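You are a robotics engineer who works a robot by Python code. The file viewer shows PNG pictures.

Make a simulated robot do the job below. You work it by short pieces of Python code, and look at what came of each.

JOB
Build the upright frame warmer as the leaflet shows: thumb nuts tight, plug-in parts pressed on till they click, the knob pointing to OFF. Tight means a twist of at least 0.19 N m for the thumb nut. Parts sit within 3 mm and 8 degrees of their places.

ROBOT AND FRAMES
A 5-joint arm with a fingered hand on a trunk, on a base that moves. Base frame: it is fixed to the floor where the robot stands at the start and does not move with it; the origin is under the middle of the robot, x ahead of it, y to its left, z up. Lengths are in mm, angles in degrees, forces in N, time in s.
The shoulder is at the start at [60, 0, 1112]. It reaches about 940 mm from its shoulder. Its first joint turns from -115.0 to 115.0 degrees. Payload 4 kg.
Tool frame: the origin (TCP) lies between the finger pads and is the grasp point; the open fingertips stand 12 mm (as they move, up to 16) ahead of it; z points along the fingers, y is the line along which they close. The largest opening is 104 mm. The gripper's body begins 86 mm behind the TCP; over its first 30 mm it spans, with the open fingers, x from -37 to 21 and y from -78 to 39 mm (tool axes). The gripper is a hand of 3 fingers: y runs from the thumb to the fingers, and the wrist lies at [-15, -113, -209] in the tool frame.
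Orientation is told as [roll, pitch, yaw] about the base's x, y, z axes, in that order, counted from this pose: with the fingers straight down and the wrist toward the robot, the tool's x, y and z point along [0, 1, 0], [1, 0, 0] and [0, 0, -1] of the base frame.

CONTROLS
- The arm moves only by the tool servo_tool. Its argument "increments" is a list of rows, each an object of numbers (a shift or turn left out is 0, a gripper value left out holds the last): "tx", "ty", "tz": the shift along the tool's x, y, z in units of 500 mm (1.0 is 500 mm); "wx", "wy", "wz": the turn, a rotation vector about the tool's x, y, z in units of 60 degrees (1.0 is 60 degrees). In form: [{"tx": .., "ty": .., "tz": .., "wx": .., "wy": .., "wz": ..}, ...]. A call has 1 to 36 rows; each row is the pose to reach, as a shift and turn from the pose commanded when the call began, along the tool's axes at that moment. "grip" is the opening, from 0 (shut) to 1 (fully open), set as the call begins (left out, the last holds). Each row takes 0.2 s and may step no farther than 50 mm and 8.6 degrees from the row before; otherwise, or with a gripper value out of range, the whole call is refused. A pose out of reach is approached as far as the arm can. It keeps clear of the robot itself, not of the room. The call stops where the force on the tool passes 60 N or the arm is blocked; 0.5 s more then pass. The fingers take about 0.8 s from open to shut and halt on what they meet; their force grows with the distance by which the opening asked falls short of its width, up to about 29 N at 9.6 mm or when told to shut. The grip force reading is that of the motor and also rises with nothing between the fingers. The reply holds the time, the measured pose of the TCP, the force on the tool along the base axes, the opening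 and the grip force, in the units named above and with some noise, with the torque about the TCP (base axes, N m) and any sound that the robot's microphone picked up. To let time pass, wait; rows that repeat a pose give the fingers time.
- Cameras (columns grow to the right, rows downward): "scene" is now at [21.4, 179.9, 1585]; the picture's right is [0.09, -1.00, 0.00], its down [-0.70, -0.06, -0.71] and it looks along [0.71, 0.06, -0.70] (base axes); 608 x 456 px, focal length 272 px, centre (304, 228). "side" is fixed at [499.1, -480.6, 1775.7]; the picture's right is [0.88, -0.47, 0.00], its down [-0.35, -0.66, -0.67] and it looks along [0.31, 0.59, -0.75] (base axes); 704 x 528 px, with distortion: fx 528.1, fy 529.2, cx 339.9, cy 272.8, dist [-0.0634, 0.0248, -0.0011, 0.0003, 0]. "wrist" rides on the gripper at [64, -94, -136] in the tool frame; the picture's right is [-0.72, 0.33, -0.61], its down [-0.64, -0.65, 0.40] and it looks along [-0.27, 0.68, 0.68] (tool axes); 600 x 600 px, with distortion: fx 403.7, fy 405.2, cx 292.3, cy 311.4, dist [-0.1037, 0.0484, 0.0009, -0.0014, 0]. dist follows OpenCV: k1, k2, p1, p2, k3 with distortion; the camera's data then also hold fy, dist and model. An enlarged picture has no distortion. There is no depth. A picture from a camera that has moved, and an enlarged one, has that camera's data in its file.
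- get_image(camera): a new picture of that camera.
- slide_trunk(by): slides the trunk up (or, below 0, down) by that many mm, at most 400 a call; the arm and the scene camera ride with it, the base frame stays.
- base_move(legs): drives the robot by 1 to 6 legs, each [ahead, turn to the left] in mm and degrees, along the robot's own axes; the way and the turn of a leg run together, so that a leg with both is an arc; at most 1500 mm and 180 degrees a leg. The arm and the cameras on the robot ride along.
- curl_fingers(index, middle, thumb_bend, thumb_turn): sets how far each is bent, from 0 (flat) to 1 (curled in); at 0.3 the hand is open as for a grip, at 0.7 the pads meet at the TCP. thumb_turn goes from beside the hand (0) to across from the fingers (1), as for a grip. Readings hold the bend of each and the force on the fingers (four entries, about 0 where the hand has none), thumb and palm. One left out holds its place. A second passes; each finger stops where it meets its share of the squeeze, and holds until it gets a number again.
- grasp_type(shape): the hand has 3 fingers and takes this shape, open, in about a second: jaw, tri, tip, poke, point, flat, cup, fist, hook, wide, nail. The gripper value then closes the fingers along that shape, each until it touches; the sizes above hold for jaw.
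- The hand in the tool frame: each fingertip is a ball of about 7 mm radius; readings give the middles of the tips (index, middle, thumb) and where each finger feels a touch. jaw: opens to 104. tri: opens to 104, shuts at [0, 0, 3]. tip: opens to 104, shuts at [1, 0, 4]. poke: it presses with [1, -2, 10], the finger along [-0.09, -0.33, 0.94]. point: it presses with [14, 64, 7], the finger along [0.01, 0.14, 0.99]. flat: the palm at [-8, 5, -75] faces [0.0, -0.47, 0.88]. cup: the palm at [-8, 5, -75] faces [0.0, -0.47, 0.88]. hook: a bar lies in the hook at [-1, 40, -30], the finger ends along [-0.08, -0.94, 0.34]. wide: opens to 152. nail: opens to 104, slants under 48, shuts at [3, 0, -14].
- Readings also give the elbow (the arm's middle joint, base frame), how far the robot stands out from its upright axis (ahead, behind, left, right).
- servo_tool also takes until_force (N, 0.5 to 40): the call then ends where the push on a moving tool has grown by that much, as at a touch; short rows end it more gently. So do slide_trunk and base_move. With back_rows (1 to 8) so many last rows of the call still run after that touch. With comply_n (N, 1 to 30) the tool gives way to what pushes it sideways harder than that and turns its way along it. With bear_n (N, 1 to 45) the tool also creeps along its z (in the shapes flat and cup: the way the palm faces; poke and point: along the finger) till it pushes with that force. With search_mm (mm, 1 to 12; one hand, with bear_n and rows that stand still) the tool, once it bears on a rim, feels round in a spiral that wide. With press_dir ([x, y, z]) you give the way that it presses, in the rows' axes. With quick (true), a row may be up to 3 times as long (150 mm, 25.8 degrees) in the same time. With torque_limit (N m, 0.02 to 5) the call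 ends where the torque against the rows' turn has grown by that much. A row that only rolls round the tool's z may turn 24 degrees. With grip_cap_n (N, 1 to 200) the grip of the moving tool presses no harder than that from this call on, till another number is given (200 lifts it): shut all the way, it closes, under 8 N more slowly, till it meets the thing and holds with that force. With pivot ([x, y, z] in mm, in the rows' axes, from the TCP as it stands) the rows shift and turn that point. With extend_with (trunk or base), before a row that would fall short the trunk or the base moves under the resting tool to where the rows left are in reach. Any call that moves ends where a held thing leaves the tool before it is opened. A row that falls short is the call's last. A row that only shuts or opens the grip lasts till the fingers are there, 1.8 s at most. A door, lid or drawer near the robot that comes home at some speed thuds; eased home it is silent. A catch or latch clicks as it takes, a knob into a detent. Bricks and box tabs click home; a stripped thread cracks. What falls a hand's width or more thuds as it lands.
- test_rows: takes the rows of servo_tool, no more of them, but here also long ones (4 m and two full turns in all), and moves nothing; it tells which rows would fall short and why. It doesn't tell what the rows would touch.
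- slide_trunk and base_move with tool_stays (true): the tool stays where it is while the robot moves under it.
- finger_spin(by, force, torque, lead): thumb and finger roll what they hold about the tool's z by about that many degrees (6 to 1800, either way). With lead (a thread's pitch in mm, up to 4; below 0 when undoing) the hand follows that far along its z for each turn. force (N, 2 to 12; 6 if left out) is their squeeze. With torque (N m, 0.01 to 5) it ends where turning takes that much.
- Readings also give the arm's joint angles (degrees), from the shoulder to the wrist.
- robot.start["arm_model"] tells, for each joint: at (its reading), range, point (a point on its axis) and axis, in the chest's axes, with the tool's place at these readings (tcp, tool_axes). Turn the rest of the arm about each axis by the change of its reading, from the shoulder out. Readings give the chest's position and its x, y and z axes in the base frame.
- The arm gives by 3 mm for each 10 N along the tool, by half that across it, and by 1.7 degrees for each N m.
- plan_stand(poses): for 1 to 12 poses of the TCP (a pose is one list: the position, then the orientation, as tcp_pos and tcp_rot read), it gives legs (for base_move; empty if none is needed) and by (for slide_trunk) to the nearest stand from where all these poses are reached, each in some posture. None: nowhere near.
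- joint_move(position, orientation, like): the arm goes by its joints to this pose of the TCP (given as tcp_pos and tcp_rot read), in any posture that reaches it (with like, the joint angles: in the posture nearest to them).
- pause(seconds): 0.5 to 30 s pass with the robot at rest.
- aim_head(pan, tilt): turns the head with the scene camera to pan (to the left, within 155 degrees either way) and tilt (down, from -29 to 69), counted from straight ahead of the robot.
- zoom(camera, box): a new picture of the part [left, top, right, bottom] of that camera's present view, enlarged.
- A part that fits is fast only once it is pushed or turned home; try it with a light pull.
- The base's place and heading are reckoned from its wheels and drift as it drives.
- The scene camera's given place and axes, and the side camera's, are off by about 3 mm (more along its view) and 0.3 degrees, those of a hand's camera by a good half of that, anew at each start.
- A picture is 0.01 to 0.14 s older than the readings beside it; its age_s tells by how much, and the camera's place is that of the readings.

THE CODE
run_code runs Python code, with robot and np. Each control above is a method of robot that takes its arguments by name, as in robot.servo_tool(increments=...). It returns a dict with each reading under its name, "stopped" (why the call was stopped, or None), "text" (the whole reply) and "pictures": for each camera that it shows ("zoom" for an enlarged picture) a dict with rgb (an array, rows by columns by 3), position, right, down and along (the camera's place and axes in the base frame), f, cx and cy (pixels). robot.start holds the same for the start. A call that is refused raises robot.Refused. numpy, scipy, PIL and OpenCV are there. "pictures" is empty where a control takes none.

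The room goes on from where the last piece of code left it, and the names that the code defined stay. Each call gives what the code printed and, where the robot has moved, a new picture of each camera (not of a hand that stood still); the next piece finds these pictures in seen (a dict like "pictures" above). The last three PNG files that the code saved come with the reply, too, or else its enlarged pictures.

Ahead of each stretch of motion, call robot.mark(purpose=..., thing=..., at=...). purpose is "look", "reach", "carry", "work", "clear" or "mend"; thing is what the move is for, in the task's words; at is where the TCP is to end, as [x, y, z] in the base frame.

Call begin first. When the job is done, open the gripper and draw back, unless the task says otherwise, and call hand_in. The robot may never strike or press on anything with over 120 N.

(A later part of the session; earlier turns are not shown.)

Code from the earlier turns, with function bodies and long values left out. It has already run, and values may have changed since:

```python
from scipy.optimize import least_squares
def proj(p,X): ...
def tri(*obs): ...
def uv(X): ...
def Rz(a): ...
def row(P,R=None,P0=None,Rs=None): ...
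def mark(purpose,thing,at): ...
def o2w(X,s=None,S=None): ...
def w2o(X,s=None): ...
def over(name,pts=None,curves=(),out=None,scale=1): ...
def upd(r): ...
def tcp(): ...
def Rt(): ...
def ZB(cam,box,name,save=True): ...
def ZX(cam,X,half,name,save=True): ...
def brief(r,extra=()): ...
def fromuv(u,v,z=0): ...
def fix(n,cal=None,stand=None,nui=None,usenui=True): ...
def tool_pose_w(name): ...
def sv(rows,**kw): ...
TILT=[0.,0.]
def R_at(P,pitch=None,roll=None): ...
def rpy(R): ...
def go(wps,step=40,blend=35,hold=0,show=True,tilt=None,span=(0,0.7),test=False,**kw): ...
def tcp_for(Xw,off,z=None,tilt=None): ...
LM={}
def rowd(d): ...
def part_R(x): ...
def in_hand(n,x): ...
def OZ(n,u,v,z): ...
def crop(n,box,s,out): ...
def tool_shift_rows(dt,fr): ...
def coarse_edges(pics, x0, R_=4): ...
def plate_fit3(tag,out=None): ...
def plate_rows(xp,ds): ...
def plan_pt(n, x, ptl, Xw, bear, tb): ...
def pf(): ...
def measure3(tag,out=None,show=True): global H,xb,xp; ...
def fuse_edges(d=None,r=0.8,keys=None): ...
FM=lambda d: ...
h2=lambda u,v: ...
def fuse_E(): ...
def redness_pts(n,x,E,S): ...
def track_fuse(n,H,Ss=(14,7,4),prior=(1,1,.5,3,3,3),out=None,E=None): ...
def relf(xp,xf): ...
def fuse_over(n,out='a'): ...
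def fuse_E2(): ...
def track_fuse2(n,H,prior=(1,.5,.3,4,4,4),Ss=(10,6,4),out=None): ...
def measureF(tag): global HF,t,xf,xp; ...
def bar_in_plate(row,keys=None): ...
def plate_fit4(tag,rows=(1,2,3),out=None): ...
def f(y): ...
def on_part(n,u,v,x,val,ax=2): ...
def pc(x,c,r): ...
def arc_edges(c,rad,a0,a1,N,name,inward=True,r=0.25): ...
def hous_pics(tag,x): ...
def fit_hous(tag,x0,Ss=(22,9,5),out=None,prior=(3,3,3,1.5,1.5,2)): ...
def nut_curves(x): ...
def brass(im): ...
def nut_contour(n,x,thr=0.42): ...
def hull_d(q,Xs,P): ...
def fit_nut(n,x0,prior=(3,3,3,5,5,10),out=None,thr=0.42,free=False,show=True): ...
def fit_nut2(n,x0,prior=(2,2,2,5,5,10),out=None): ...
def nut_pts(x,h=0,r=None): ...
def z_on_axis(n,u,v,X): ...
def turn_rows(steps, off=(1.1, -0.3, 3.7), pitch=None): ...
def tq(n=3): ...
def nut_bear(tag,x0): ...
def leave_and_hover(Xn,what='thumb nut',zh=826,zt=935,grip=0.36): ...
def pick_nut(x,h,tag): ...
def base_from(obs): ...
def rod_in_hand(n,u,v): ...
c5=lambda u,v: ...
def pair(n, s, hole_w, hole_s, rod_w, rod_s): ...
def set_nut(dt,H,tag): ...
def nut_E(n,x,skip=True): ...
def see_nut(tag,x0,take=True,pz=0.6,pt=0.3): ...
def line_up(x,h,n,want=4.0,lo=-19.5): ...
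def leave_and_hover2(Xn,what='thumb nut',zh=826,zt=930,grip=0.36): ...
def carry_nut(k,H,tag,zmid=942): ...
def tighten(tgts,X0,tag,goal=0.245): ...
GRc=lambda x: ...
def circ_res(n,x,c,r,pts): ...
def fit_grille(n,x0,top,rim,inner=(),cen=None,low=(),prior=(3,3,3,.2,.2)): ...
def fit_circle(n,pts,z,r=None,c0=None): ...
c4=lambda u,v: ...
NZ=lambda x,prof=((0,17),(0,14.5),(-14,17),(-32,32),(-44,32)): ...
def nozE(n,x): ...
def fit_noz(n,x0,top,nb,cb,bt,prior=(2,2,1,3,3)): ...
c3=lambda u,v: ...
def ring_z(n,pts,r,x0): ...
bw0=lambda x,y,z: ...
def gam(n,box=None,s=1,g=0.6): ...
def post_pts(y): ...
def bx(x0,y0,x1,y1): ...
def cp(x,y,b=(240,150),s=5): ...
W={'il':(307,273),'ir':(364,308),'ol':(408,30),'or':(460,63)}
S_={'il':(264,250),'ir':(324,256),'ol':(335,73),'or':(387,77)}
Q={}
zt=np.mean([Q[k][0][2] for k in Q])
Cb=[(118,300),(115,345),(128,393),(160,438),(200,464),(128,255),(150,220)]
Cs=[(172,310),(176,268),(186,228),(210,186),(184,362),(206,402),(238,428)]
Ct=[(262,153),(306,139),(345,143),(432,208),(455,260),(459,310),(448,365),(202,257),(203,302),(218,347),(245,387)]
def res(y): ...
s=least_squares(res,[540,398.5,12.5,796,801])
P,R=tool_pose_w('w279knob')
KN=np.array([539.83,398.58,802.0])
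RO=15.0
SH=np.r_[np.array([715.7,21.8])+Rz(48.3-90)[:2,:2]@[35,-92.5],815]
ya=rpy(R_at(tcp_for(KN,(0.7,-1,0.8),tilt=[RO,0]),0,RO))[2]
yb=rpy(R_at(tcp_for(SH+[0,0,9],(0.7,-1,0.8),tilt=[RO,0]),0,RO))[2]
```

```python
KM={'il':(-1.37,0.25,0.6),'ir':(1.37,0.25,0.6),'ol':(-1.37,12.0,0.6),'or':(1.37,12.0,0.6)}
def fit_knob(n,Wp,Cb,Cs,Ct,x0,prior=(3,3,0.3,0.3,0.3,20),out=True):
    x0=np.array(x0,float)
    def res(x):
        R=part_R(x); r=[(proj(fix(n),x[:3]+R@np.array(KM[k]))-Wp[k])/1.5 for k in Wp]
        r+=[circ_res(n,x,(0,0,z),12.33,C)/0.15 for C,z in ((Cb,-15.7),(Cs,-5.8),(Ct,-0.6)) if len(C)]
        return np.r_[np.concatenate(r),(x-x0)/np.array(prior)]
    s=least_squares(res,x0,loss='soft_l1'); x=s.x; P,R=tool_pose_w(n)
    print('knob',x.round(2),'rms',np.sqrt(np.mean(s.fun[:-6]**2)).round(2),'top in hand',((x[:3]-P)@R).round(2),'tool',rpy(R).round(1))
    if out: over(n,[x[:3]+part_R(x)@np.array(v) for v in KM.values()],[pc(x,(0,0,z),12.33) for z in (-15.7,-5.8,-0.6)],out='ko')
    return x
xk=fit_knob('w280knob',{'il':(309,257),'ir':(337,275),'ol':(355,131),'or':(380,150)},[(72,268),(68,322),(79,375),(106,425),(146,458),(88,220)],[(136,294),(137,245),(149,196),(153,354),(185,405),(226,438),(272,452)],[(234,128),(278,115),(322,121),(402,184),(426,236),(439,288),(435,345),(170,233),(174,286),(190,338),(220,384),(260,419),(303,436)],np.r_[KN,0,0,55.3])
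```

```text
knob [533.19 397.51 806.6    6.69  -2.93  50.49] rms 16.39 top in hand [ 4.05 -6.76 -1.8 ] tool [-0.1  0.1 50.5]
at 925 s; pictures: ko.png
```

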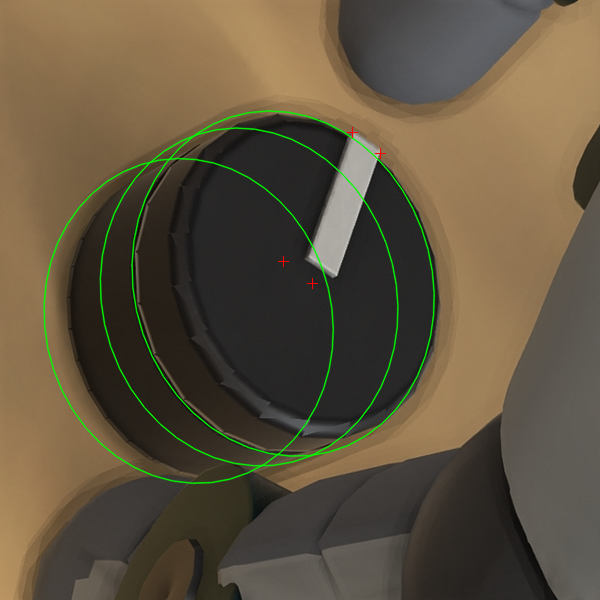

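```python
def fit_knob(n,Wp,Cb,Cs,Ct,x0,prior=(3,3,0.3,0.3,0.3,20),out=True):
    x0=np.array(x0,float)
    def res(x):
        R=part_R(x); r=[(proj(fix(n),x[:3]+R@np.array(KM[k]))-Wp[k])/1.5 for k in Wp]
        r+=[circ_res(n,x,z,12.33,C)/0.15 for C,z in ((Cb,-15.7),(Cs,-5.8),(Ct,-0.6)) if len(C)]
        return np.r_[np.concatenate(r),(x-x0)/np.array(prior)]
    s=least_squares(res,x0,loss='soft_l1'); x=s.x; P,R=tool_pose_w(n)
    print('knob',x.round(2),'rms',np.sqrt(np.mean(s.fun[:-6]**2)).round(2),'top in hand',((x[:3]-P)@R).round(2),'tool',rpy(R).round(1))
    if out: over(n,[x[:3]+part_R(x)@np.array(v) for v in KM.values()],[pc(x,(0,0,z),12.33) for z in (-15.7,-5.8,-0.6)],out='ko')
    return x
xk=fit_knob('w280knob',{'il':(309,257),'ir':(337,275),'ol':(355,131),'or':(380,150)},[(72,268),(68,322),(79,375),(106,425),(146,458),(88,220)],[(136,294),(137,245),(149,196),(153,354),(185,405),(226,438),(272,452)],[(234,128),(278,115),(322,121),(402,184),(426,236),(439,288),(435,345),(170,233),(174,286),(190,338),(220,384),(260,419),(303,436)],np.r_[KN,0,0,55.3])
```

```text
knob [539.26 398.95 801.58   0.04   0.09  54.78] rms 0.71 top in hand [ 0.29 -1.78  3.22] tool [-0.1  0.1 50.5]
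at 925 s; pictures: ko.png
```

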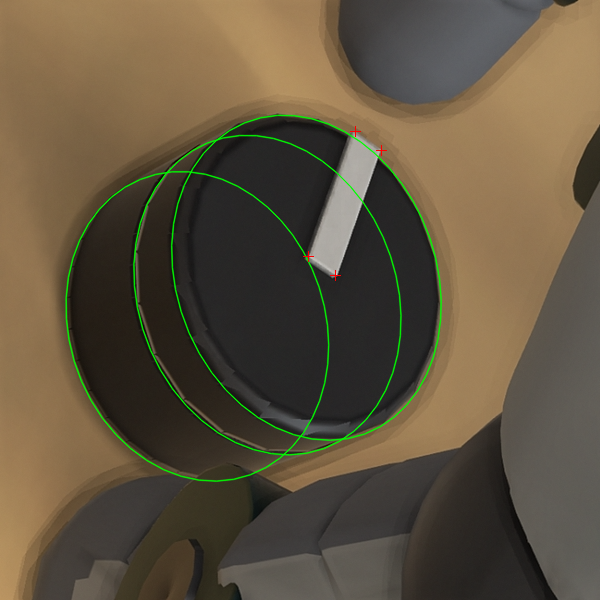

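```python
r=sv(tool_shift_rows([-0.3,-0.6,2.4],[1.0]),grip=0.31)
mark('work','knob',tcp())
r=upd(robot.finger_spin(by=-129,force=5,torque=0.06)); brief(r)
ZX('wrist',KN+[0,0,-4],51,'w281knob')
```

```text
t=926.0 P=[597.64 335.54 803.5 ] (read [597.1, 335.0, 802.9]) rot=[0.0, 0.1, 44.0] F=[0.2, 0.1, -0.6] T=[-0.04, 0.05, 0.03] w=33.0 g=0.0 ff=[0.0, 0.0, 0.0, 0.0, 0.0, 0.1] tips=[[1.0, 21.4, 2.8], [-9.5, -3.1, -48.2], [-0.4, -22.0, 3.6]] stopped=None
t=937.1 P=[597.61 335.52 803.48] (read [597.1, 334.9, 803.0]) rot=[0.0, 0.1, 44.0] F=[0.0, -0.7, 0.2] T=[0.0, 0.0, -0.02] w=32.6 g=0.1 ff=[0.0, 0.0, 0.0, 0.0, 0.0, 0.0] tips=[[1.2, 23.1, 4.1], [-8.3, -2.7, -48.7], [-0.7, -22.2, 3.2]] stopped=None
   >> mean force: [-0.05, -0.08, 0.24]
   >> fingers rolled: -132.0
   >> strokes: 4
at 937 s; pictures: scene, wrist, side, w281knob.png
```

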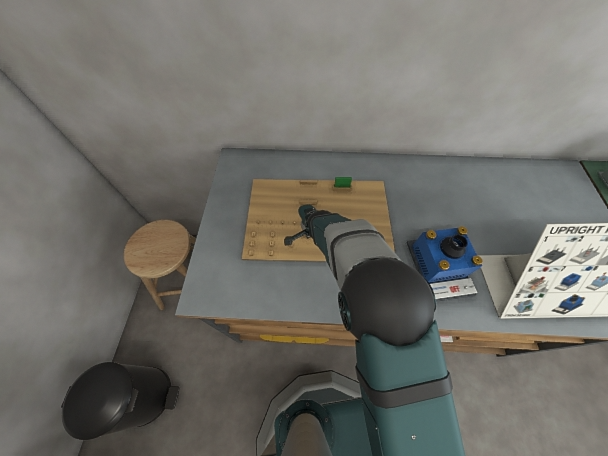

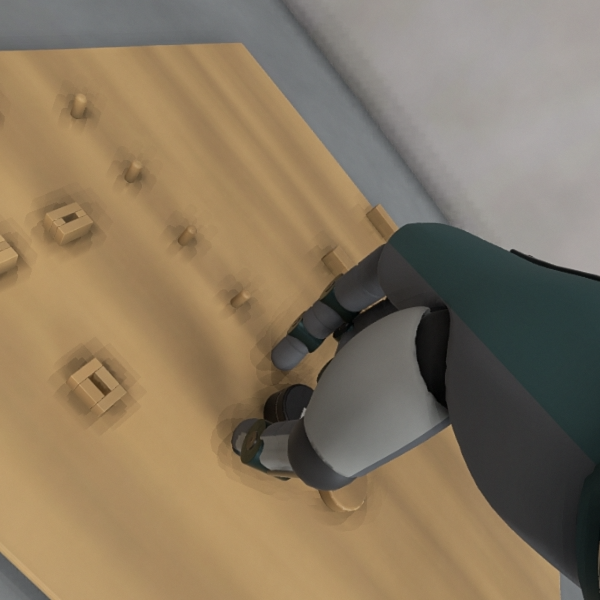

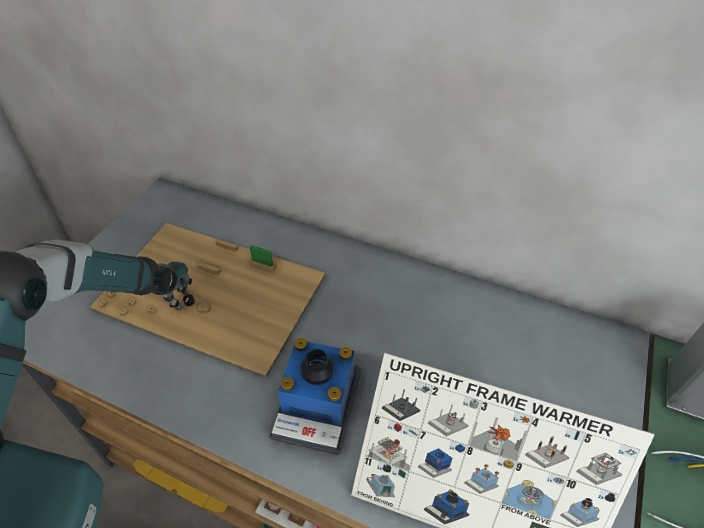

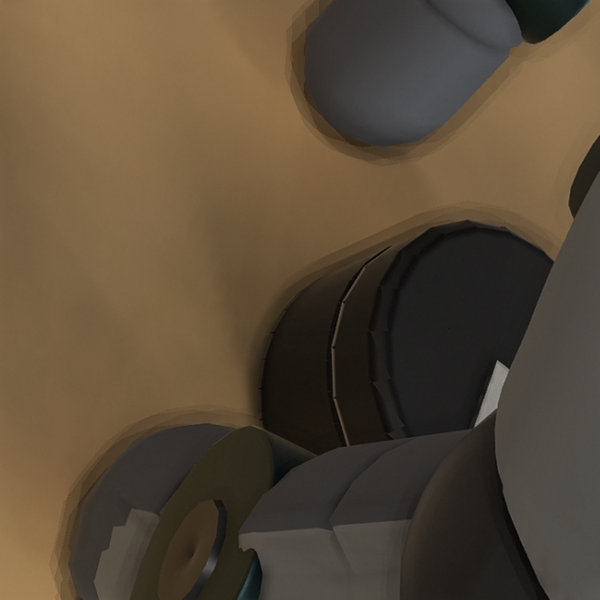

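```python
ZX('side',KN+[10,-10,-4],30,'s282knob'); ZX('scene',KN+[10,-10,-4],22,'c282knob')
```

```text
at 937 s; pictures: s282knob.png, c282knob.png
```

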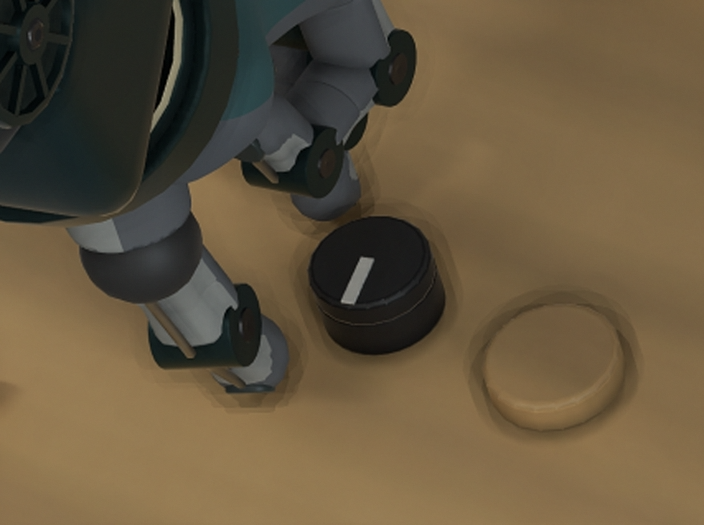

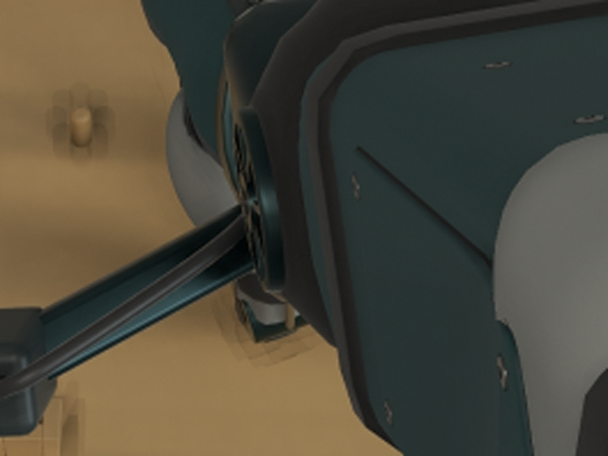

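```python
a=OZ('s282knob',367,258,802.3); b_=OZ('s282knob',348,303,802.3); print(a,np.degrees(np.arctan2(*(b_-a)[[1,0]]))%360,np.linalg.norm(b_-a))
a0=OZ('s278knob',*cp(294,253,b=(270,220),s=4),802.3); print(a0,a-a0)
xk=fit_knob('w281knob',{'ir':(499,361)},[(258,390),(264,355),(274,328),(262,425)],[(332,396),(333,348),(343,301),(365,264),(347,445)],[(430,229),(470,220),(508,229),(545,252),(397,254),(377,287),(368,331),(371,382),(386,432)],np.r_[KN+(a-a0),0,0,235],prior=(3,3,.3,.3,.3,3))
```

```text
[552.39 388.01 802.3 ] 234.0582105678263 11.910877730545046
[536.66 396.58 802.3 ] [15.74 -8.57  0.  ]
knob [555.2  390.08 801.89  -0.01   0.74 232.98] rms 1.21 top in hand [-17.79   2.83   1.62] tool [-0.1  0.  50.6]
at 937 s; pictures: ko.png
```

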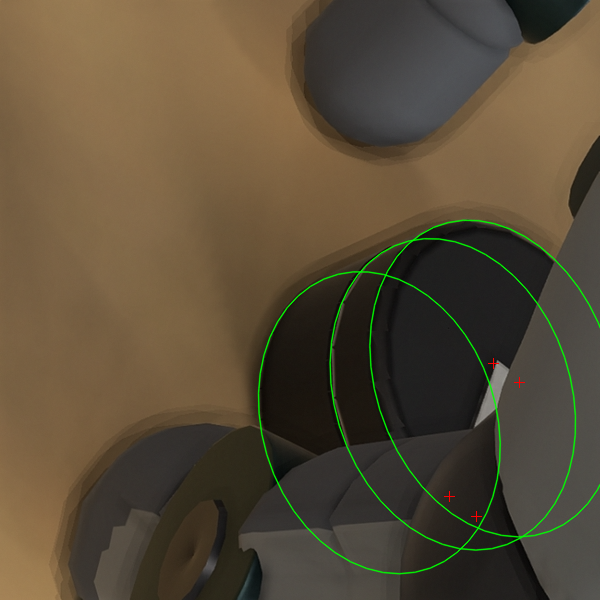

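```python
KN=np.array([555.2,390.08,802.0]); LM.pop('knob',None)
for ro in (-23,-22,-20,0,15,17,18,20):
    ya=rpy(R_at(tcp_for(KN,(0.7,-1,0.8),tilt=[ro,0]),0,ro))[2]; yb=rpy(R_at(tcp_for(SH+[0,0,9],(0.7,-1,0.8),tilt=[ro,0]),0,ro))[2]
    print(ro,round(ya+6.66,1),round(yb+6.66,1))
d=Rt()@np.array([-18.5,3.8,1.0]); OFFK=(0.5,0,3.7)
rows=turn_rows([(0,d*0),(-3,d*0.2),(-7,d*0.45),(-11.5,d*0.7),(-16,d*0.9),(-20,d),(-21.5,d)],OFFK)
print(robot.test_rows(increments=rows)['text'])
print(robot.test_rows(increments=turn_rows([(5,d),(15,d),(17,d),(18,d),(20,d)],OFFK))['text'])
for ro in (15,17,18,20):
    Pp=tcp_for(SH+[0,0,9],(0.7,-1,0.8),tilt=[ro,0]); print(ro,robot.test_rows(increments=[row(Pp,R_at(Pp,0,ro))])['text'])
```

```text
-23 78.4 34.0
-22 77.3 33.0
-20 75.1 30.8
0 48.9 4.2
15 28.8 -16.2
17 26.4 -18.5
18 25.3 -19.7
20 23.1 -21.9
every row is in reach
fingertips at the last pose, as now bent (base frame): [[621.0, 346.0, 799.0], [602.0, 325.0, 851.0], [607.0, 303.0, 800.0]]
every row is in reach
fingertips at the last pose, as now bent (base frame): [[635.0, 332.0, 799.0], [618.0, 299.0, 845.0], [593.0, 317.0, 799.0]]
15 every row is in reach
fingertips at the last pose, as now bent (base frame): [[705.0, -157.0, 819.0], [672.0, -167.0, 868.0], [663.0, -141.0, 820.0]]
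17 every row is in reach
fingertips at the last pose, as now bent (base frame): [[705.0, -158.0, 819.0], [671.0, -168.0, 868.0], [663.0, -140.0, 820.0]]
18 every row is in reach
fingertips at the last pose, as now bent (base frame): [[704.0, -158.0, 819.0], [670.0, -169.0, 867.0], [663.0, -140.0, 820.0]]
20 every row is in reach
fingertips at the last pose, as now bent (base frame): [[704.0, -159.0, 820.0], [669.0, -170.0, 866.0], [663.0, -139.0, 820.0]]
at 937 s; pictures: scene, wrist, side
```

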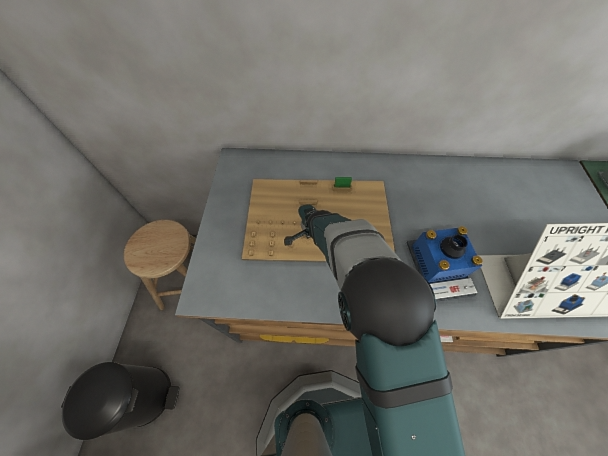

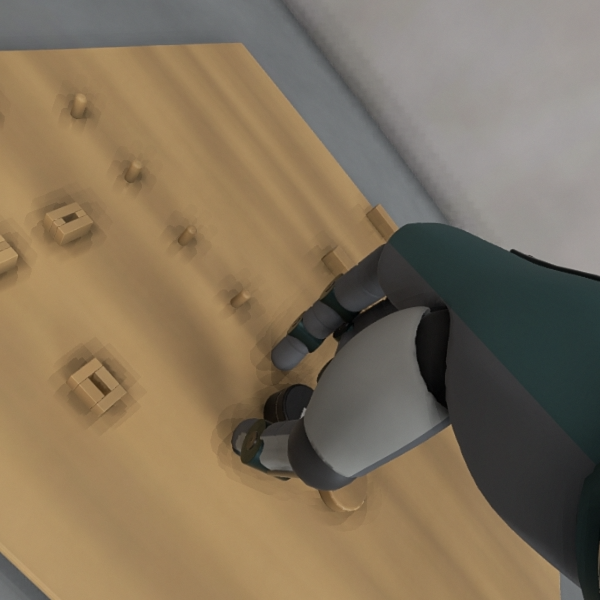

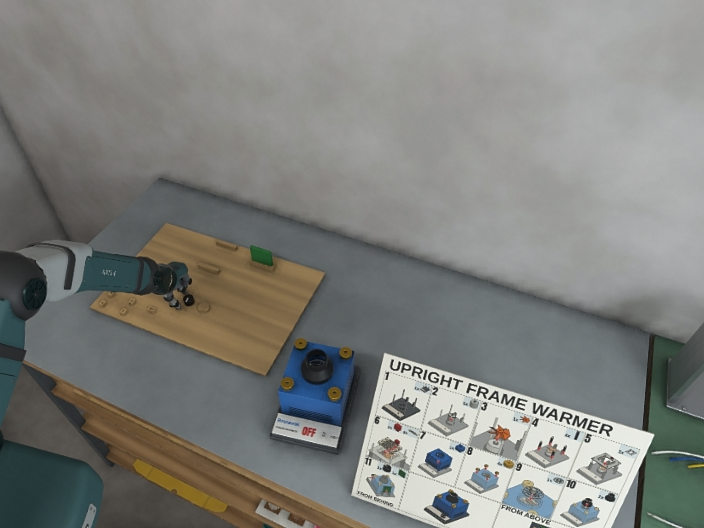

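```python
rows=turn_rows([(0,d*0),(-3,d*0.2),(-7,d*0.45),(-11.5,d*0.7),(-16,d*0.9),(-20,d),(-22,d)],OFFK)
mark('mend','knob',tcp()+d)
r=sv(rows,grip=0.39); TILT[:]=[-22,0]
ZX('wrist',KN+[0,0,-4],51,'w283knob'); ZX('side',KN,30,'s283knob')
```

```text
t=939.2 P=[613.01 325.44 802.4 ] (read [612.9, 324.8, 802.5]) rot=[-22.0, 0.2, 70.7] F=[0.8, -0.5, -0.1] T=[-0.01, 0.02, 0.01] w=41.3 g=0.1 ff=[0.0, 0.0, 0.0, 0.1, 0.1, 0.1] tips=[[0.1, 26.5, 4.6], [-8.1, -3.7, -47.8], [0.7, -28.1, 2.1]] stopped=None
at 939 s; pictures: scene, wrist, side, w283knob.png, s283knob.png
```

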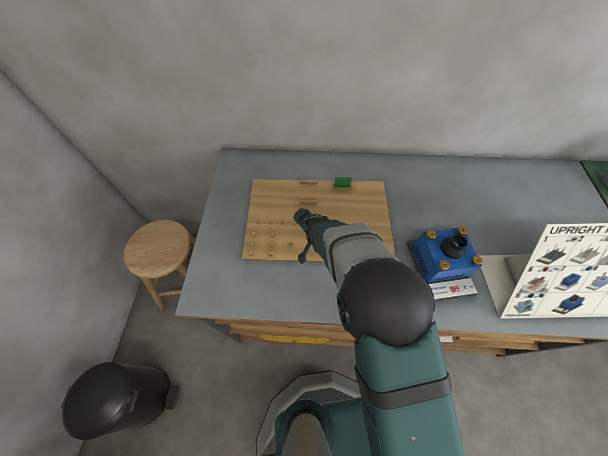

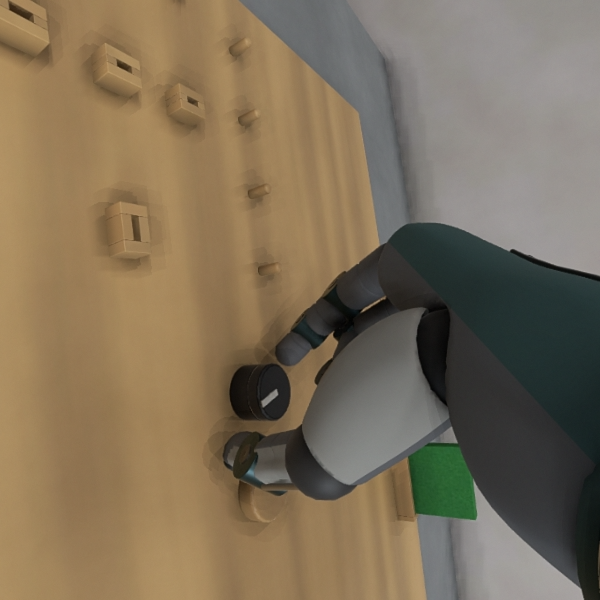

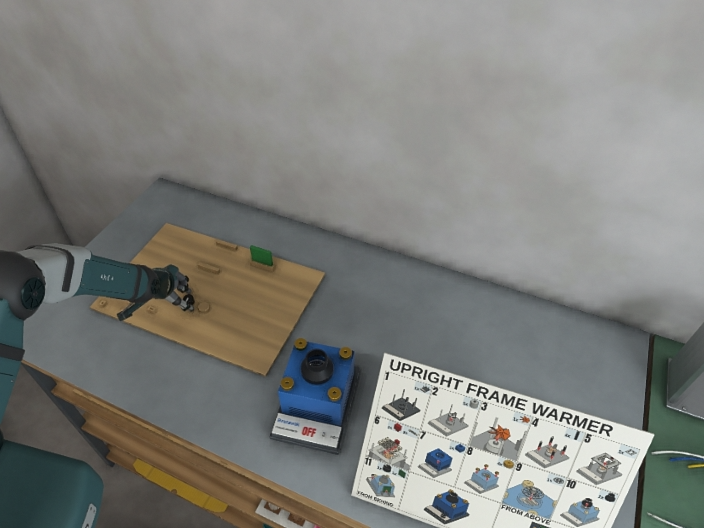

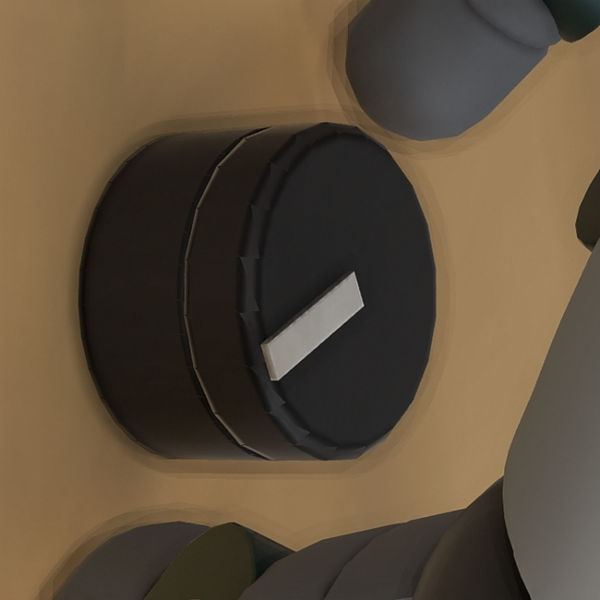

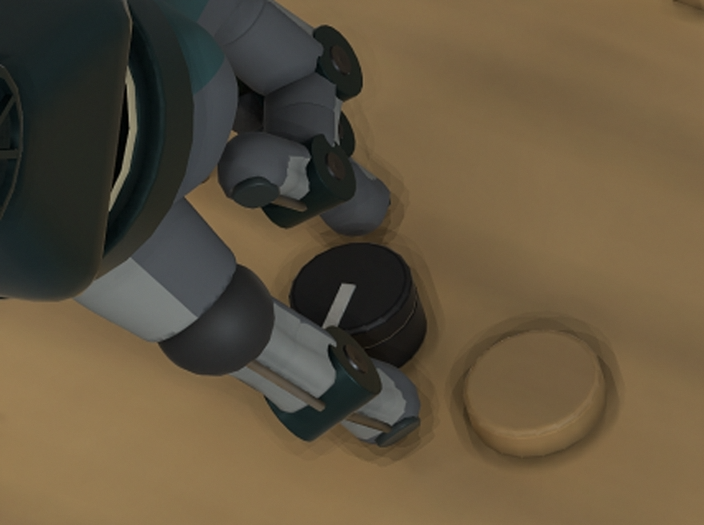

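```python
xk=fit_knob('w283knob',{'il':(364,306),'ir':(355,271),'ol':(277,379),'or':(266,344)},[(79,300),(83,250),(98,200),(85,350),(103,400),(130,438)],[(186,272),(188,222),(199,178),(219,160),(188,320),(198,375),(218,419),(243,447)],[(322,123),(355,126),(388,150),(415,195),(433,255),(436,315),(428,365),(410,410),(385,440),(252,205),(241,256),(241,312),(268,410),(295,443)],np.r_[KN,0,0,233])
P,R=tool_pose_w('w283knob'); print(((xk[:3]+[0,0,-4.6])-P)@R)
```

```text
knob [556.06 390.36 802.4    0.09   0.79 231.78] rms 1.58 top in hand [-0.08 -0.6   0.04] tool [-22.1   0.3  77.3]
[ 1.65 -0.58  4.3 ]
at 939 s; pictures: ko.png
```

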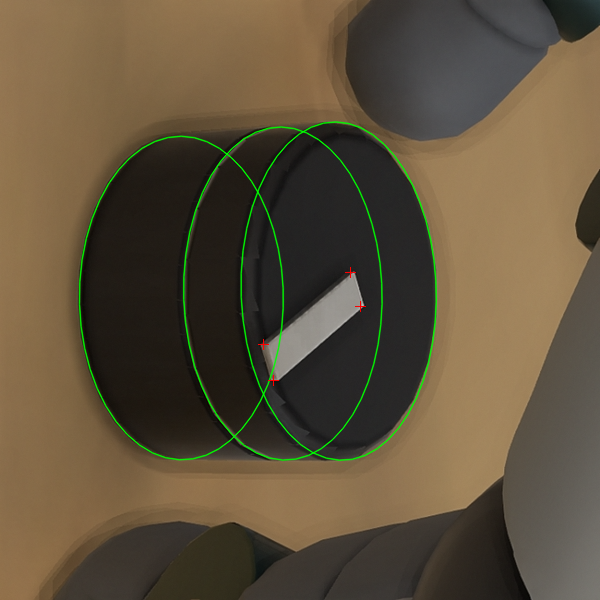

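```python
mark('work','knob',tcp())
dl=np.array([-np.sin(np.radians(70.7)),np.cos(np.radians(70.7)),0])*0.8
r=sv([rowd(dl)]*6,grip=0,grip_cap_n=4)
if 18<r['gripper_width']<27 and r['grip_force']>2:
    rows=turn_rows([(ro,[0,0,0]) for ro in (-20,-16,-12,-8,-4,0,4,8,12,14.5,16)],OFFK)
    r=sv(rows); TILT[:]=[16,0]
ZX('wrist',KN+[0,0,-4],51,'w284knob'); ZX('side',KN,30,'s284knob')
```

```text
t=940.9 P=[611.5  324.33 802.83] (read [613.0, 324.1, 802.3]) rot=[-21.9, 0.2, 70.6] F=[0.4, -0.1, 1.2] T=[0.0, 0.02, 0.0] w=19.4 g=3.7 ff=[3.7, 0.1, 0.0, 0.0, 3.9, 0.0] tips=[[0.2, 16.2, 3.2], [-8.3, -3.8, -51.8], [0.3, -20.6, 3.4]] stopped=None
   >> mean force: [-0.18, 0.39, 0.21]
   >> touch: [[1.3, 10.5, 3.8], -, [1.0, -14.8, 3.1]]
t=943.6 P=[612.94 324.48 801.58] (read [613.9, 322.7, 801.6]) rot=[16.1, 0.1, 20.8] F=[0.1, 0.9, 1.6] T=[-0.05, 0.04, -0.02] w=18.7 g=4.5 ff=[3.9, 0.0, 0.0, 0.1, 3.7, 0.0] tips=[[0.2, 16.2, 3.2], [-8.2, -4.5, -54.3], [0.1, -19.2, 3.5]] stopped=None
   >> touch: [[0.6, 11.3, 4.8], -, [1.6, -14.6, 3.3]]
at 944 s; pictures: scene, wrist, side, w284knob.png, s284knob.png
```

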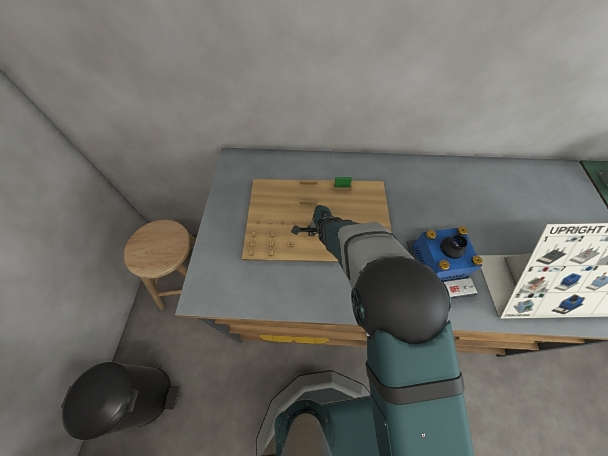

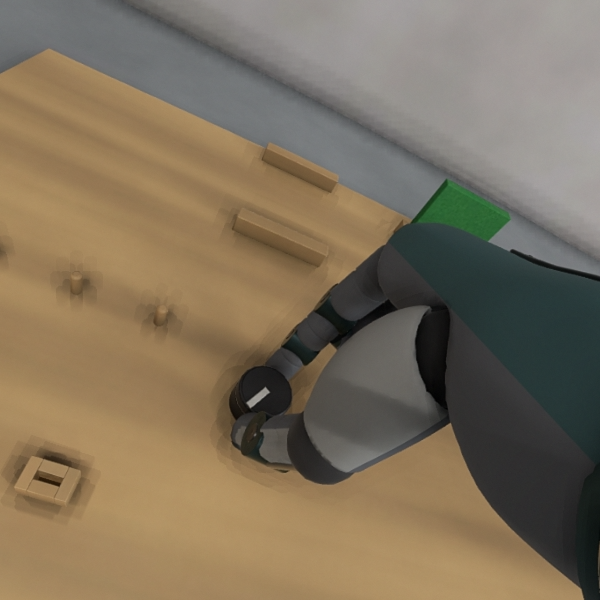

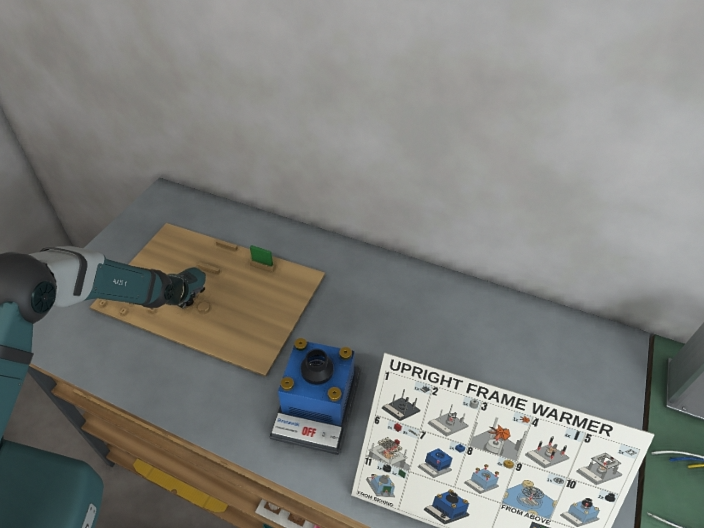

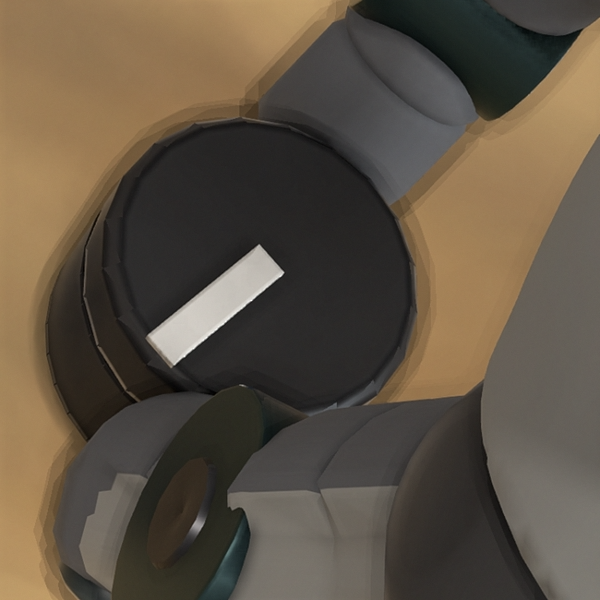

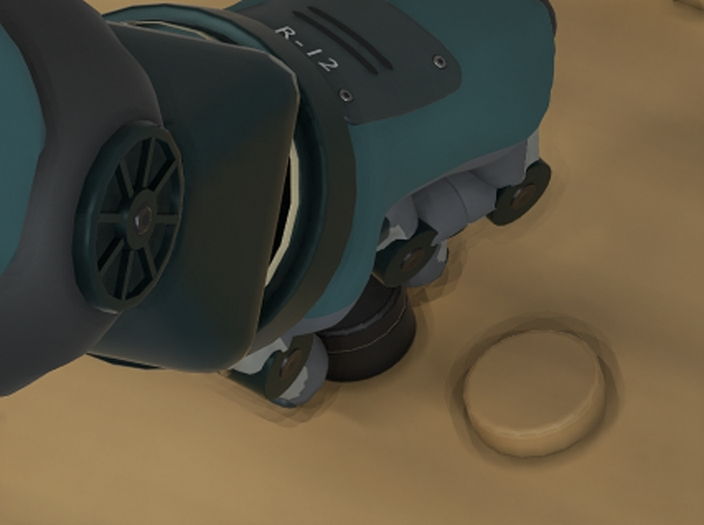

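```python
xk=fit_knob('w284knob',{'il':(284,272),'ir':(260,245),'ol':(173,366),'or':(148,337)},[(47,338),(52,298),(52,380),(66,413),(82,435)],[(84,300),(86,252),(98,208),(97,345),(127,388)],[(195,124),(243,120),(290,127),(388,208),(410,262),(417,315),(405,362),(378,398),(152,146),(118,182),(102,228),(102,278),(118,325)],np.r_[KN,0,0,183],prior=(3,3,.4,3,3,20))
print(in_hand('w284knob',xk))
P,R=tool_pose_w('w284knob'); print(((xk[:3]+[0,0,-5])-P)@R)
```

```text
knob [552.28 392.26 801.89   1.36   1.83 186.71] rms 1.44 top in hand [ 3.73 -2.39  0.74] tool [15.9  0.1 27.5]
(array([ 3.73, -2.39,  0.74]), array([[ 0.89,  0.35,  0.29],
       [ 0.36, -0.93,  0.03],
       [ 0.29,  0.08, -0.96]]))
[ 2.36 -2.39  5.55]
at 944 s; pictures: ko.png
```

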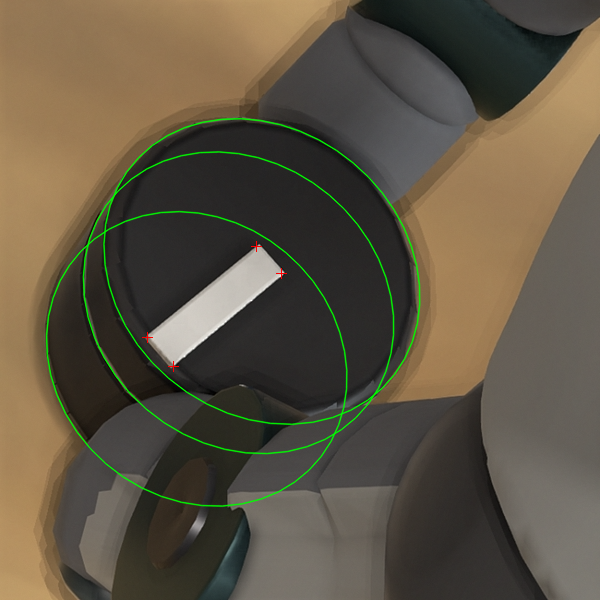

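```python
def w278to279(p):
    X=OZ('w278knob',*p,802.6); return tuple(proj(fix('w279knob'),X))
OB={'w279knob':({k:w278to279(W[k]) for k in W},Cb,Cs,Ct,[539.8,398.6,55]),
'w280knob':({'il':(309,257),'ir':(337,275),'ol':(355,131),'or':(380,150)},[(72,268),(68,322),(79,375),(106,425),(146,458),(88,220)],[(136,294),(137,245),(149,196),(153,354),(185,405),(226,438),(272,452)],[(234,128),(278,115),(322,121),(402,184),(426,236),(439,288),(435,345),(170,233),(174,286),(190,338),(220,384),(260,419),(303,436)],[539.3,399,55]),
'w283knob':({'il':(364,306),'ir':(355,271),'ol':(277,379),'or':(266,344)},[(79,300),(83,250),(98,200),(85,350),(103,400),(130,438)],[(186,272),(188,222),(199,178),(219,160),(188,320),(198,375),(218,419),(243,447)],[(322,123),(355,126),(388,150),(415,195),(433,255),(436,315),(428,365),(410,410),(385,440),(252,205),(241,256),(241,312),(268,410),(295,443)],[556,390.4,232]),
'w284knob':({'il':(284,272),'ir':(260,245),'ol':(173,366),'or':(148,337)},[(47,338),(52,298),(52,380),(66,413),(82,435)],[(84,300),(86,252),(98,208),(97,345),(127,388)],[(195,124),(243,120),(290,127),(388,208),(410,262),(417,315),(405,362),(378,398),(152,146),(118,182),(102,228),(102,278),(118,325)],[552.3,392.3,186])}
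def kres(n,x,m,ob):
    Wp,Cb_,Cs_,Ct_=ob[:4]; R=part_R(x); M={'il':(-m[0],m[1],m[3]),'ir':(m[0],m[1],m[3]),'ol':(-m[0],m[2],m[3]),'or':(m[0],m[2],m[3])}
    r=[(proj(fix(n),x[:3]+R@np.array(M[k]))-Wp[k])/1.5 for k in Wp]
    r+=[circ_res(n,x,z,rr,C)/0.12 for C,z,rr in ((Cb_,m[4],m[5]),(Cs_,m[6],m[7]),(Ct_,-0.6,m[8])) if len(C)]
    return np.concatenate(r)
def res(y):
    m=y[:9]; out=[]
    for i,n in enumerate(OB):
        q=y[9+4*i:13+4*i]; out+=[kres(n,np.r_[q[:3],0,0,q[3]],m,OB[n]),[(q[2]+m[4]-786.3)/0.5]]
    return np.concatenate(out)
y0=np.r_[1.37,.25,12,.6,-15.7,12.33,-5.8,12.33,12.33,np.concatenate([[o[4][0],o[4][1],802,o[4][2]] for o in OB.values()])]
s=least_squares(res,y0,loss='soft_l1'); KMOD=s.x[:9]; print(KMOD.round(2)); print(s.x[9:].reshape(4,4).round(2),np.sqrt(np.mean(s.fun**2)))
def fit_knob(n,Wp,Cb,Cs,Ct,x0,prior=(3,3,0.3,0.3,0.3,20),out=True):
    x0=np.array(x0,float); m=KMOD
    s=least_squares(lambda x:np.r_[kres(n,x,m,(Wp,Cb,Cs,Ct)),(x-x0)/np.array(prior)],x0,loss='soft_l1'); x=s.x; P,R=tool_pose_w(n)
    print('knob',x.round(2),'rms',np.sqrt(np.mean(s.fun[:-6]**2)).round(2),'top in hand',((x[:3]-P)@R).round(2),'tool',rpy(R).round(1))
    if out: over(n,[x[:3]+part_R(x)@np.array(v) for v in [(-m[0],m[1],m[3]),(m[0],m[1],m[3]),(-m[0],m[2],m[3]),(m[0],m[2],m[3])]],[pc(x,(0,0,z),rr) for z,rr in ((m[4],m[5]),(m[6],m[7]),(-0.6,m[8]))],out='ko')
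    return x
xk=fit_knob('w284knob',*OB['w284knob'][:4],np.r_[552.3,392.3,786.3-KMOD[4],0,0,186],prior=(3,3,.4,3,3,20))
```

```text
[  1.35   0.05  11.78   0.97 -15.5   12.32  -5.49  12.41  12.34]
[[539.69 398.58 802.11  55.68]
 [539.28 399.   801.44  55.25]
 [555.42 389.95 802.87 231.5 ]
 [552.24 392.13 801.58 185.93]] 1.3192942777453451
knob [552.15 392.15 801.72   0.14   0.8  186.2 ] rms 1.19 top in hand [ 3.65 -2.55  0.89] tool [15.9  0.1 27.5]
at 944 s; pictures: ko.png
```

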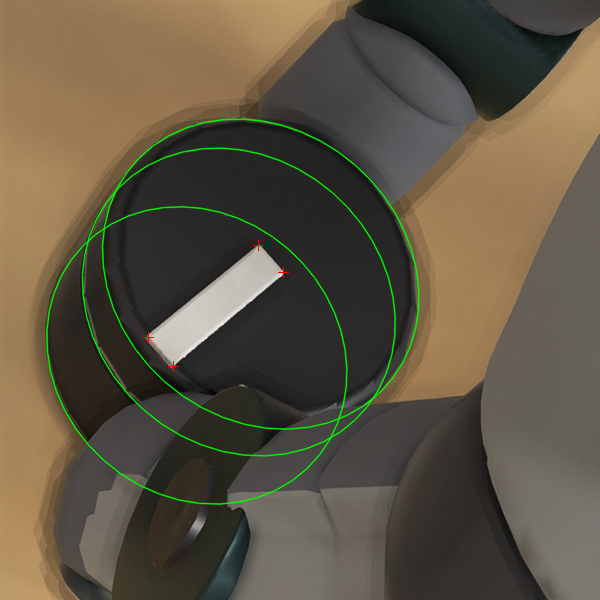

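```python
r=sv(turn_rows([(18.5,[0,0,0])]*4,OFFK),grip=0,grip_cap_n=11); TILT[:]=[18.5,0]
OFK=np.array([3.7,-2.5,0.8])
ex=np.array([np.sin(np.radians(20.2)),np.cos(np.radians(20.2)),0])
Pp=tcp_for(SH+[0,0,31]-ex*14,OFK); Pend=tcp_for(SH+[0,0,9],OFK)
wps=[tcp()+[0,0,40],w2o(fromuv(290,460,870)),w2o(fromuv(440,440,865)),Pp]
if r['grip_force']>5 and 15<r['gripper_width']<24:
    mark('carry','knob',Pend)
    r=sv([rowd(np.array([0,0,z])) for z in (3,9)])
    if not r.get('stopped'): r=go(wps,step=34,blend=40,hold=2)
ZX('wrist',o2w(tcp())+[0,0,-12],70,'w285knob')
```

```text
t=944.4 P=[613.77 323.85 804.36] (read [614.5, 323.4, 801.6]) rot=[18.5, 0.0, 18.0] F=[-0.3, -0.1, 0.9] T=[0.02, -0.01, 0.03] w=18.5 g=11.0 ff=[9.6, 0.0, 0.1, 0.0, 9.8, 0.1] tips=[[-0.1, 15.2, 4.5], [-8.4, -3.3, -58.2], [1.3, -19.1, 3.1]] stopped=None
   >> mean force: [-0.13, -0.16, 0.87]
   >> touch: [[1.6, 10.4, 3.7], -, [1.5, -14.2, 4.0]]
t=945.2 P=[612.21 323.7  811.49] (read [612.6, 325.0, 810.9]) rot=[18.5, 0.0, 18.0] F=[-0.6, -1.1, -0.6] T=[0.0, -0.02, 0.01] w=18.4 g=10.8 ff=[9.6, 0.0, 0.1, 0.0, 9.7, 0.0] tips=[[-0.1, 15.2, 4.5], [-8.4, -3.3, -58.2], [1.3, -19.1, 3.1]] stopped=None
   >> touch: [[1.0, 10.8, 4.8], -, [0.9, -13.8, 4.1]]
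t=949.3 P=[ 679.9  -162.45  844.38] (read [679.2, -162.0, 844.9]) rot=[18.5, 0.1, -28.5] F=[0.3, 0.9, 0.5] T=[-0.02, -0.02, 0.02] w=18.7 g=10.8 ff=[10.3, 0.0, 0.0, 0.0, 10.1, 0.0] tips=[[-0.2, 14.2, 3.7], [-7.6, -2.9, -58.9], [-0.7, -19.8, 3.6]] stopped=None
   >> mean force: [0.35, 0.15, -0.05]
   >> touch: [[1.0, 9.3, 3.9], -, [1.3, -13.9, 4.1]]
   err [ 2.97  1.9  -1.2 ]
at 949 s; pictures: scene, wrist, side, w285knob.png
```

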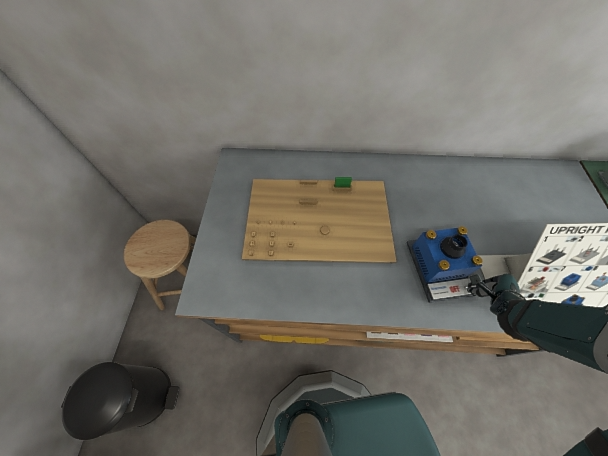

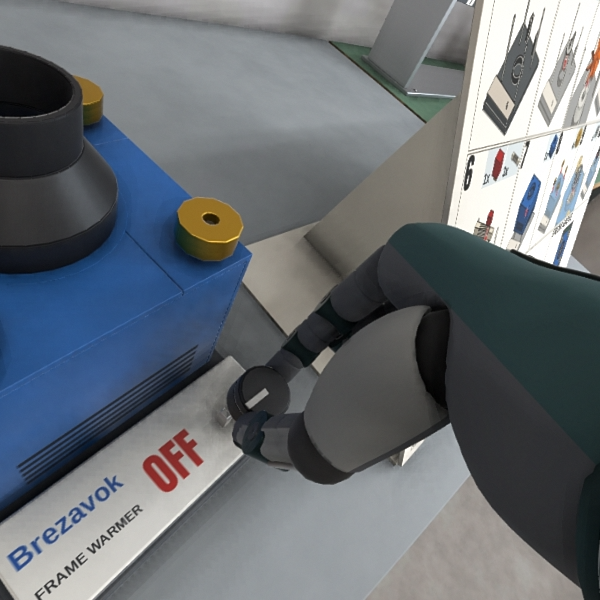

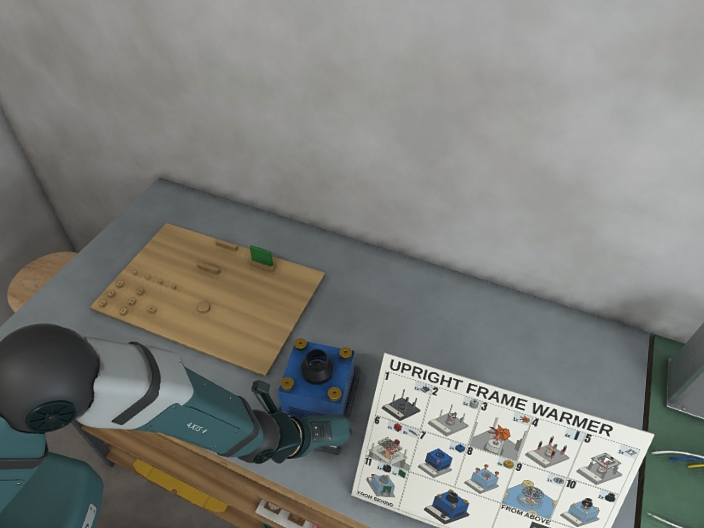

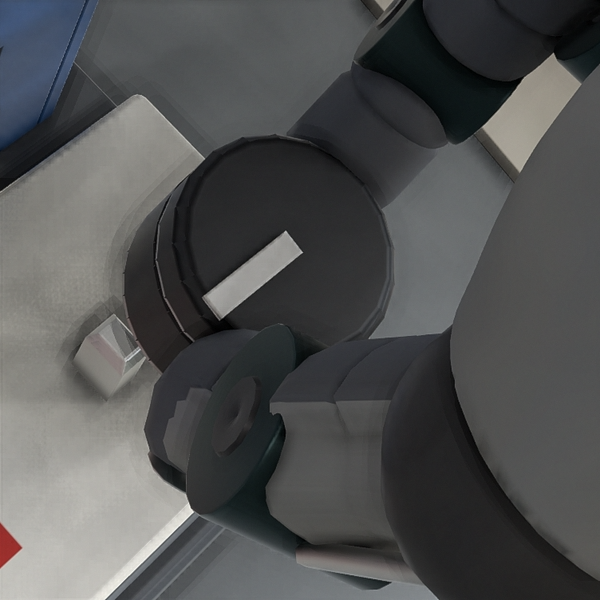

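```python
ZB('wrist',[205,395,250,440],'w286shaft'); ZB('wrist',[208,344,310,446],'w286knob'); ZB('wrist',[0,0,600,600],'w286full',False)
ZX('scene',SH+[0,0,10],22,'c286')
```

```text
at 949 s; pictures: w286shaft.png, w286knob.png, c286.png
```

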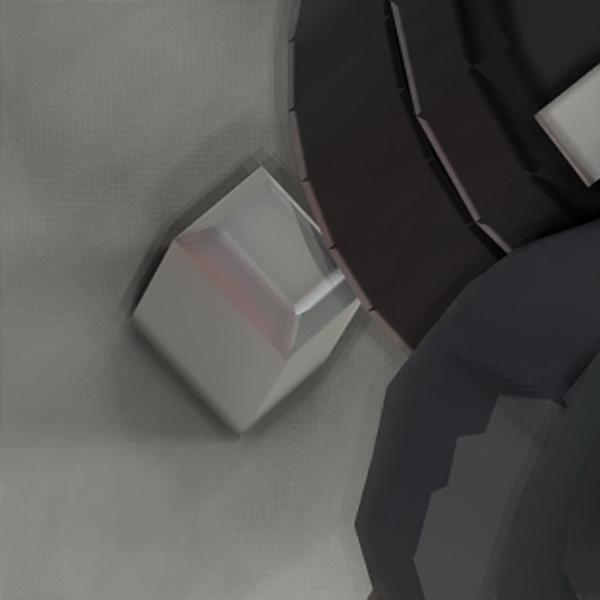

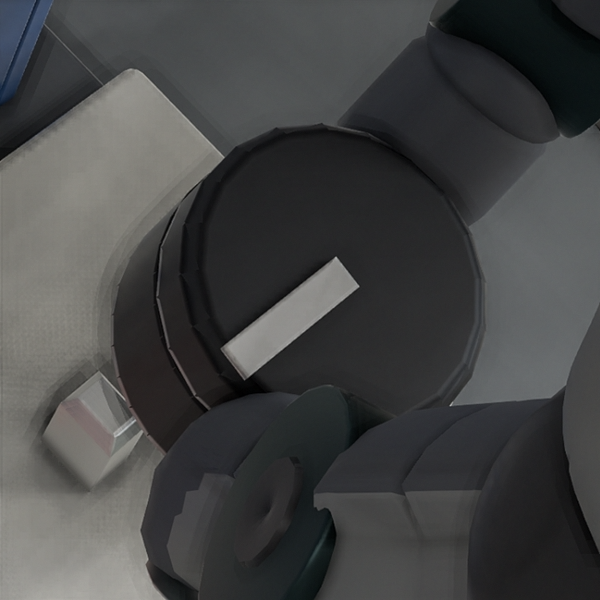

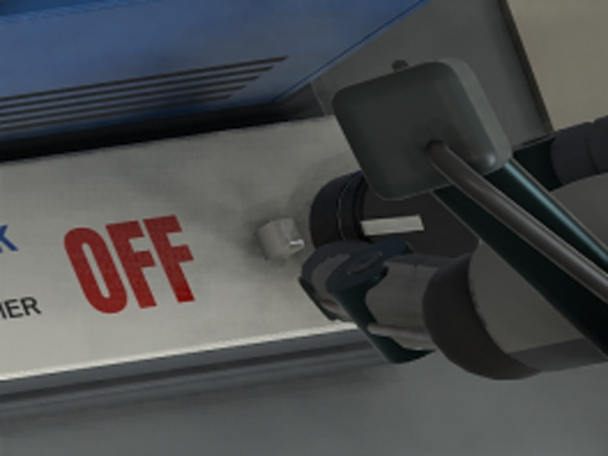

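```python
n='w286shaft'
So={'sBL':(176,238),'sBR':(262,168),'sFL':(285,358),'sFR':(360,302),'bBL':(133,316),'bFL':(240,435),'tBL':(216,228),'tFL':(296,314),'tFR':(345,275)}
def smodel(m):
    a,b,h1,h2,c=m; return {'sBL':(-a,b,h1),'sBR':(a,b,h1),'sFL':(-a,-b,h1),'sFR':(a,-b,h1),'bBL':(-a,b,0),'bFL':(-a,-b,0),'tBL':(-a+c,b-c,h2),'tFL':(-a+c,-b+c,h2),'tFR':(a-c,-b+c,h2)}
for z0 in (807.1,808):
    def res(y):
        M=smodel(y[3:]); R=Rz(y[2]-90); return np.concatenate([proj(fix(n),np.r_[y[:2],z0]+R@np.array(M[k]))-So[k] for k in So])
    s=least_squares(res,[680,-70,48,2,3.25,6,7.2,.8],loss='soft_l1',f_scale=2); print(z0,s.x.round(2),s.fun.round(1))
xk=fit_knob('w286knob',{'il':(359,285),'ir':(336,257),'ol':(245,379),'or':(222,349)},[(112,345),(113,315),(120,385),(135,420),(155,447),(125,270)],[(157,298),(161,250),(174,210),(169,352),(195,396)],[(277,128),(325,124),(372,136),(460,215),(480,270),(485,330),(470,380),(234,148),(200,184),(182,228),(180,275),(193,325)],np.r_[SH+[0,0,30]-ex*14,0,0,137],prior=(5,5,5,3,3,20))
print(in_hand('w286knob',xk))
crop('c286',(240,180,440,300),4,'kc'); crop('w286full',(150,170,290,400),3,'kd')
```

```text
807.1 [678.01 -70.42  46.57   2.03   2.97   7.32   8.64   0.81] [ 0.9 -0.5 -2.7  3.8 -0.   1.9  6.4 -9.9  1.  -0.4 -1.2  0.3  0.5 -1.8 -0.8  1.2 -0.8 -0.3]
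808 [677.63 -70.24  46.57   2.02   2.96   7.28   8.59   0.81] [ 0.9 -0.5 -2.7  3.8 -0.   1.9  6.4 -9.9  1.  -0.4 -1.2  0.3  0.5 -1.8 -0.8  1.2 -0.8 -0.3]
knob [677.85 -81.16 844.27   1.14  -7.35 136.32] rms 0.7 top in hand [ 3.67 -2.92  1.35] tool [ 18.4   0.1 -21.8]
(array([ 3.67, -2.92,  1.35]), array([[ 0.91,  0.36,  0.19],
       [ 0.37, -0.93, -0.03],
       [ 0.17,  0.1 , -0.98]]))
at 949 s; pictures: ko.png, kc.png, kd.png
```

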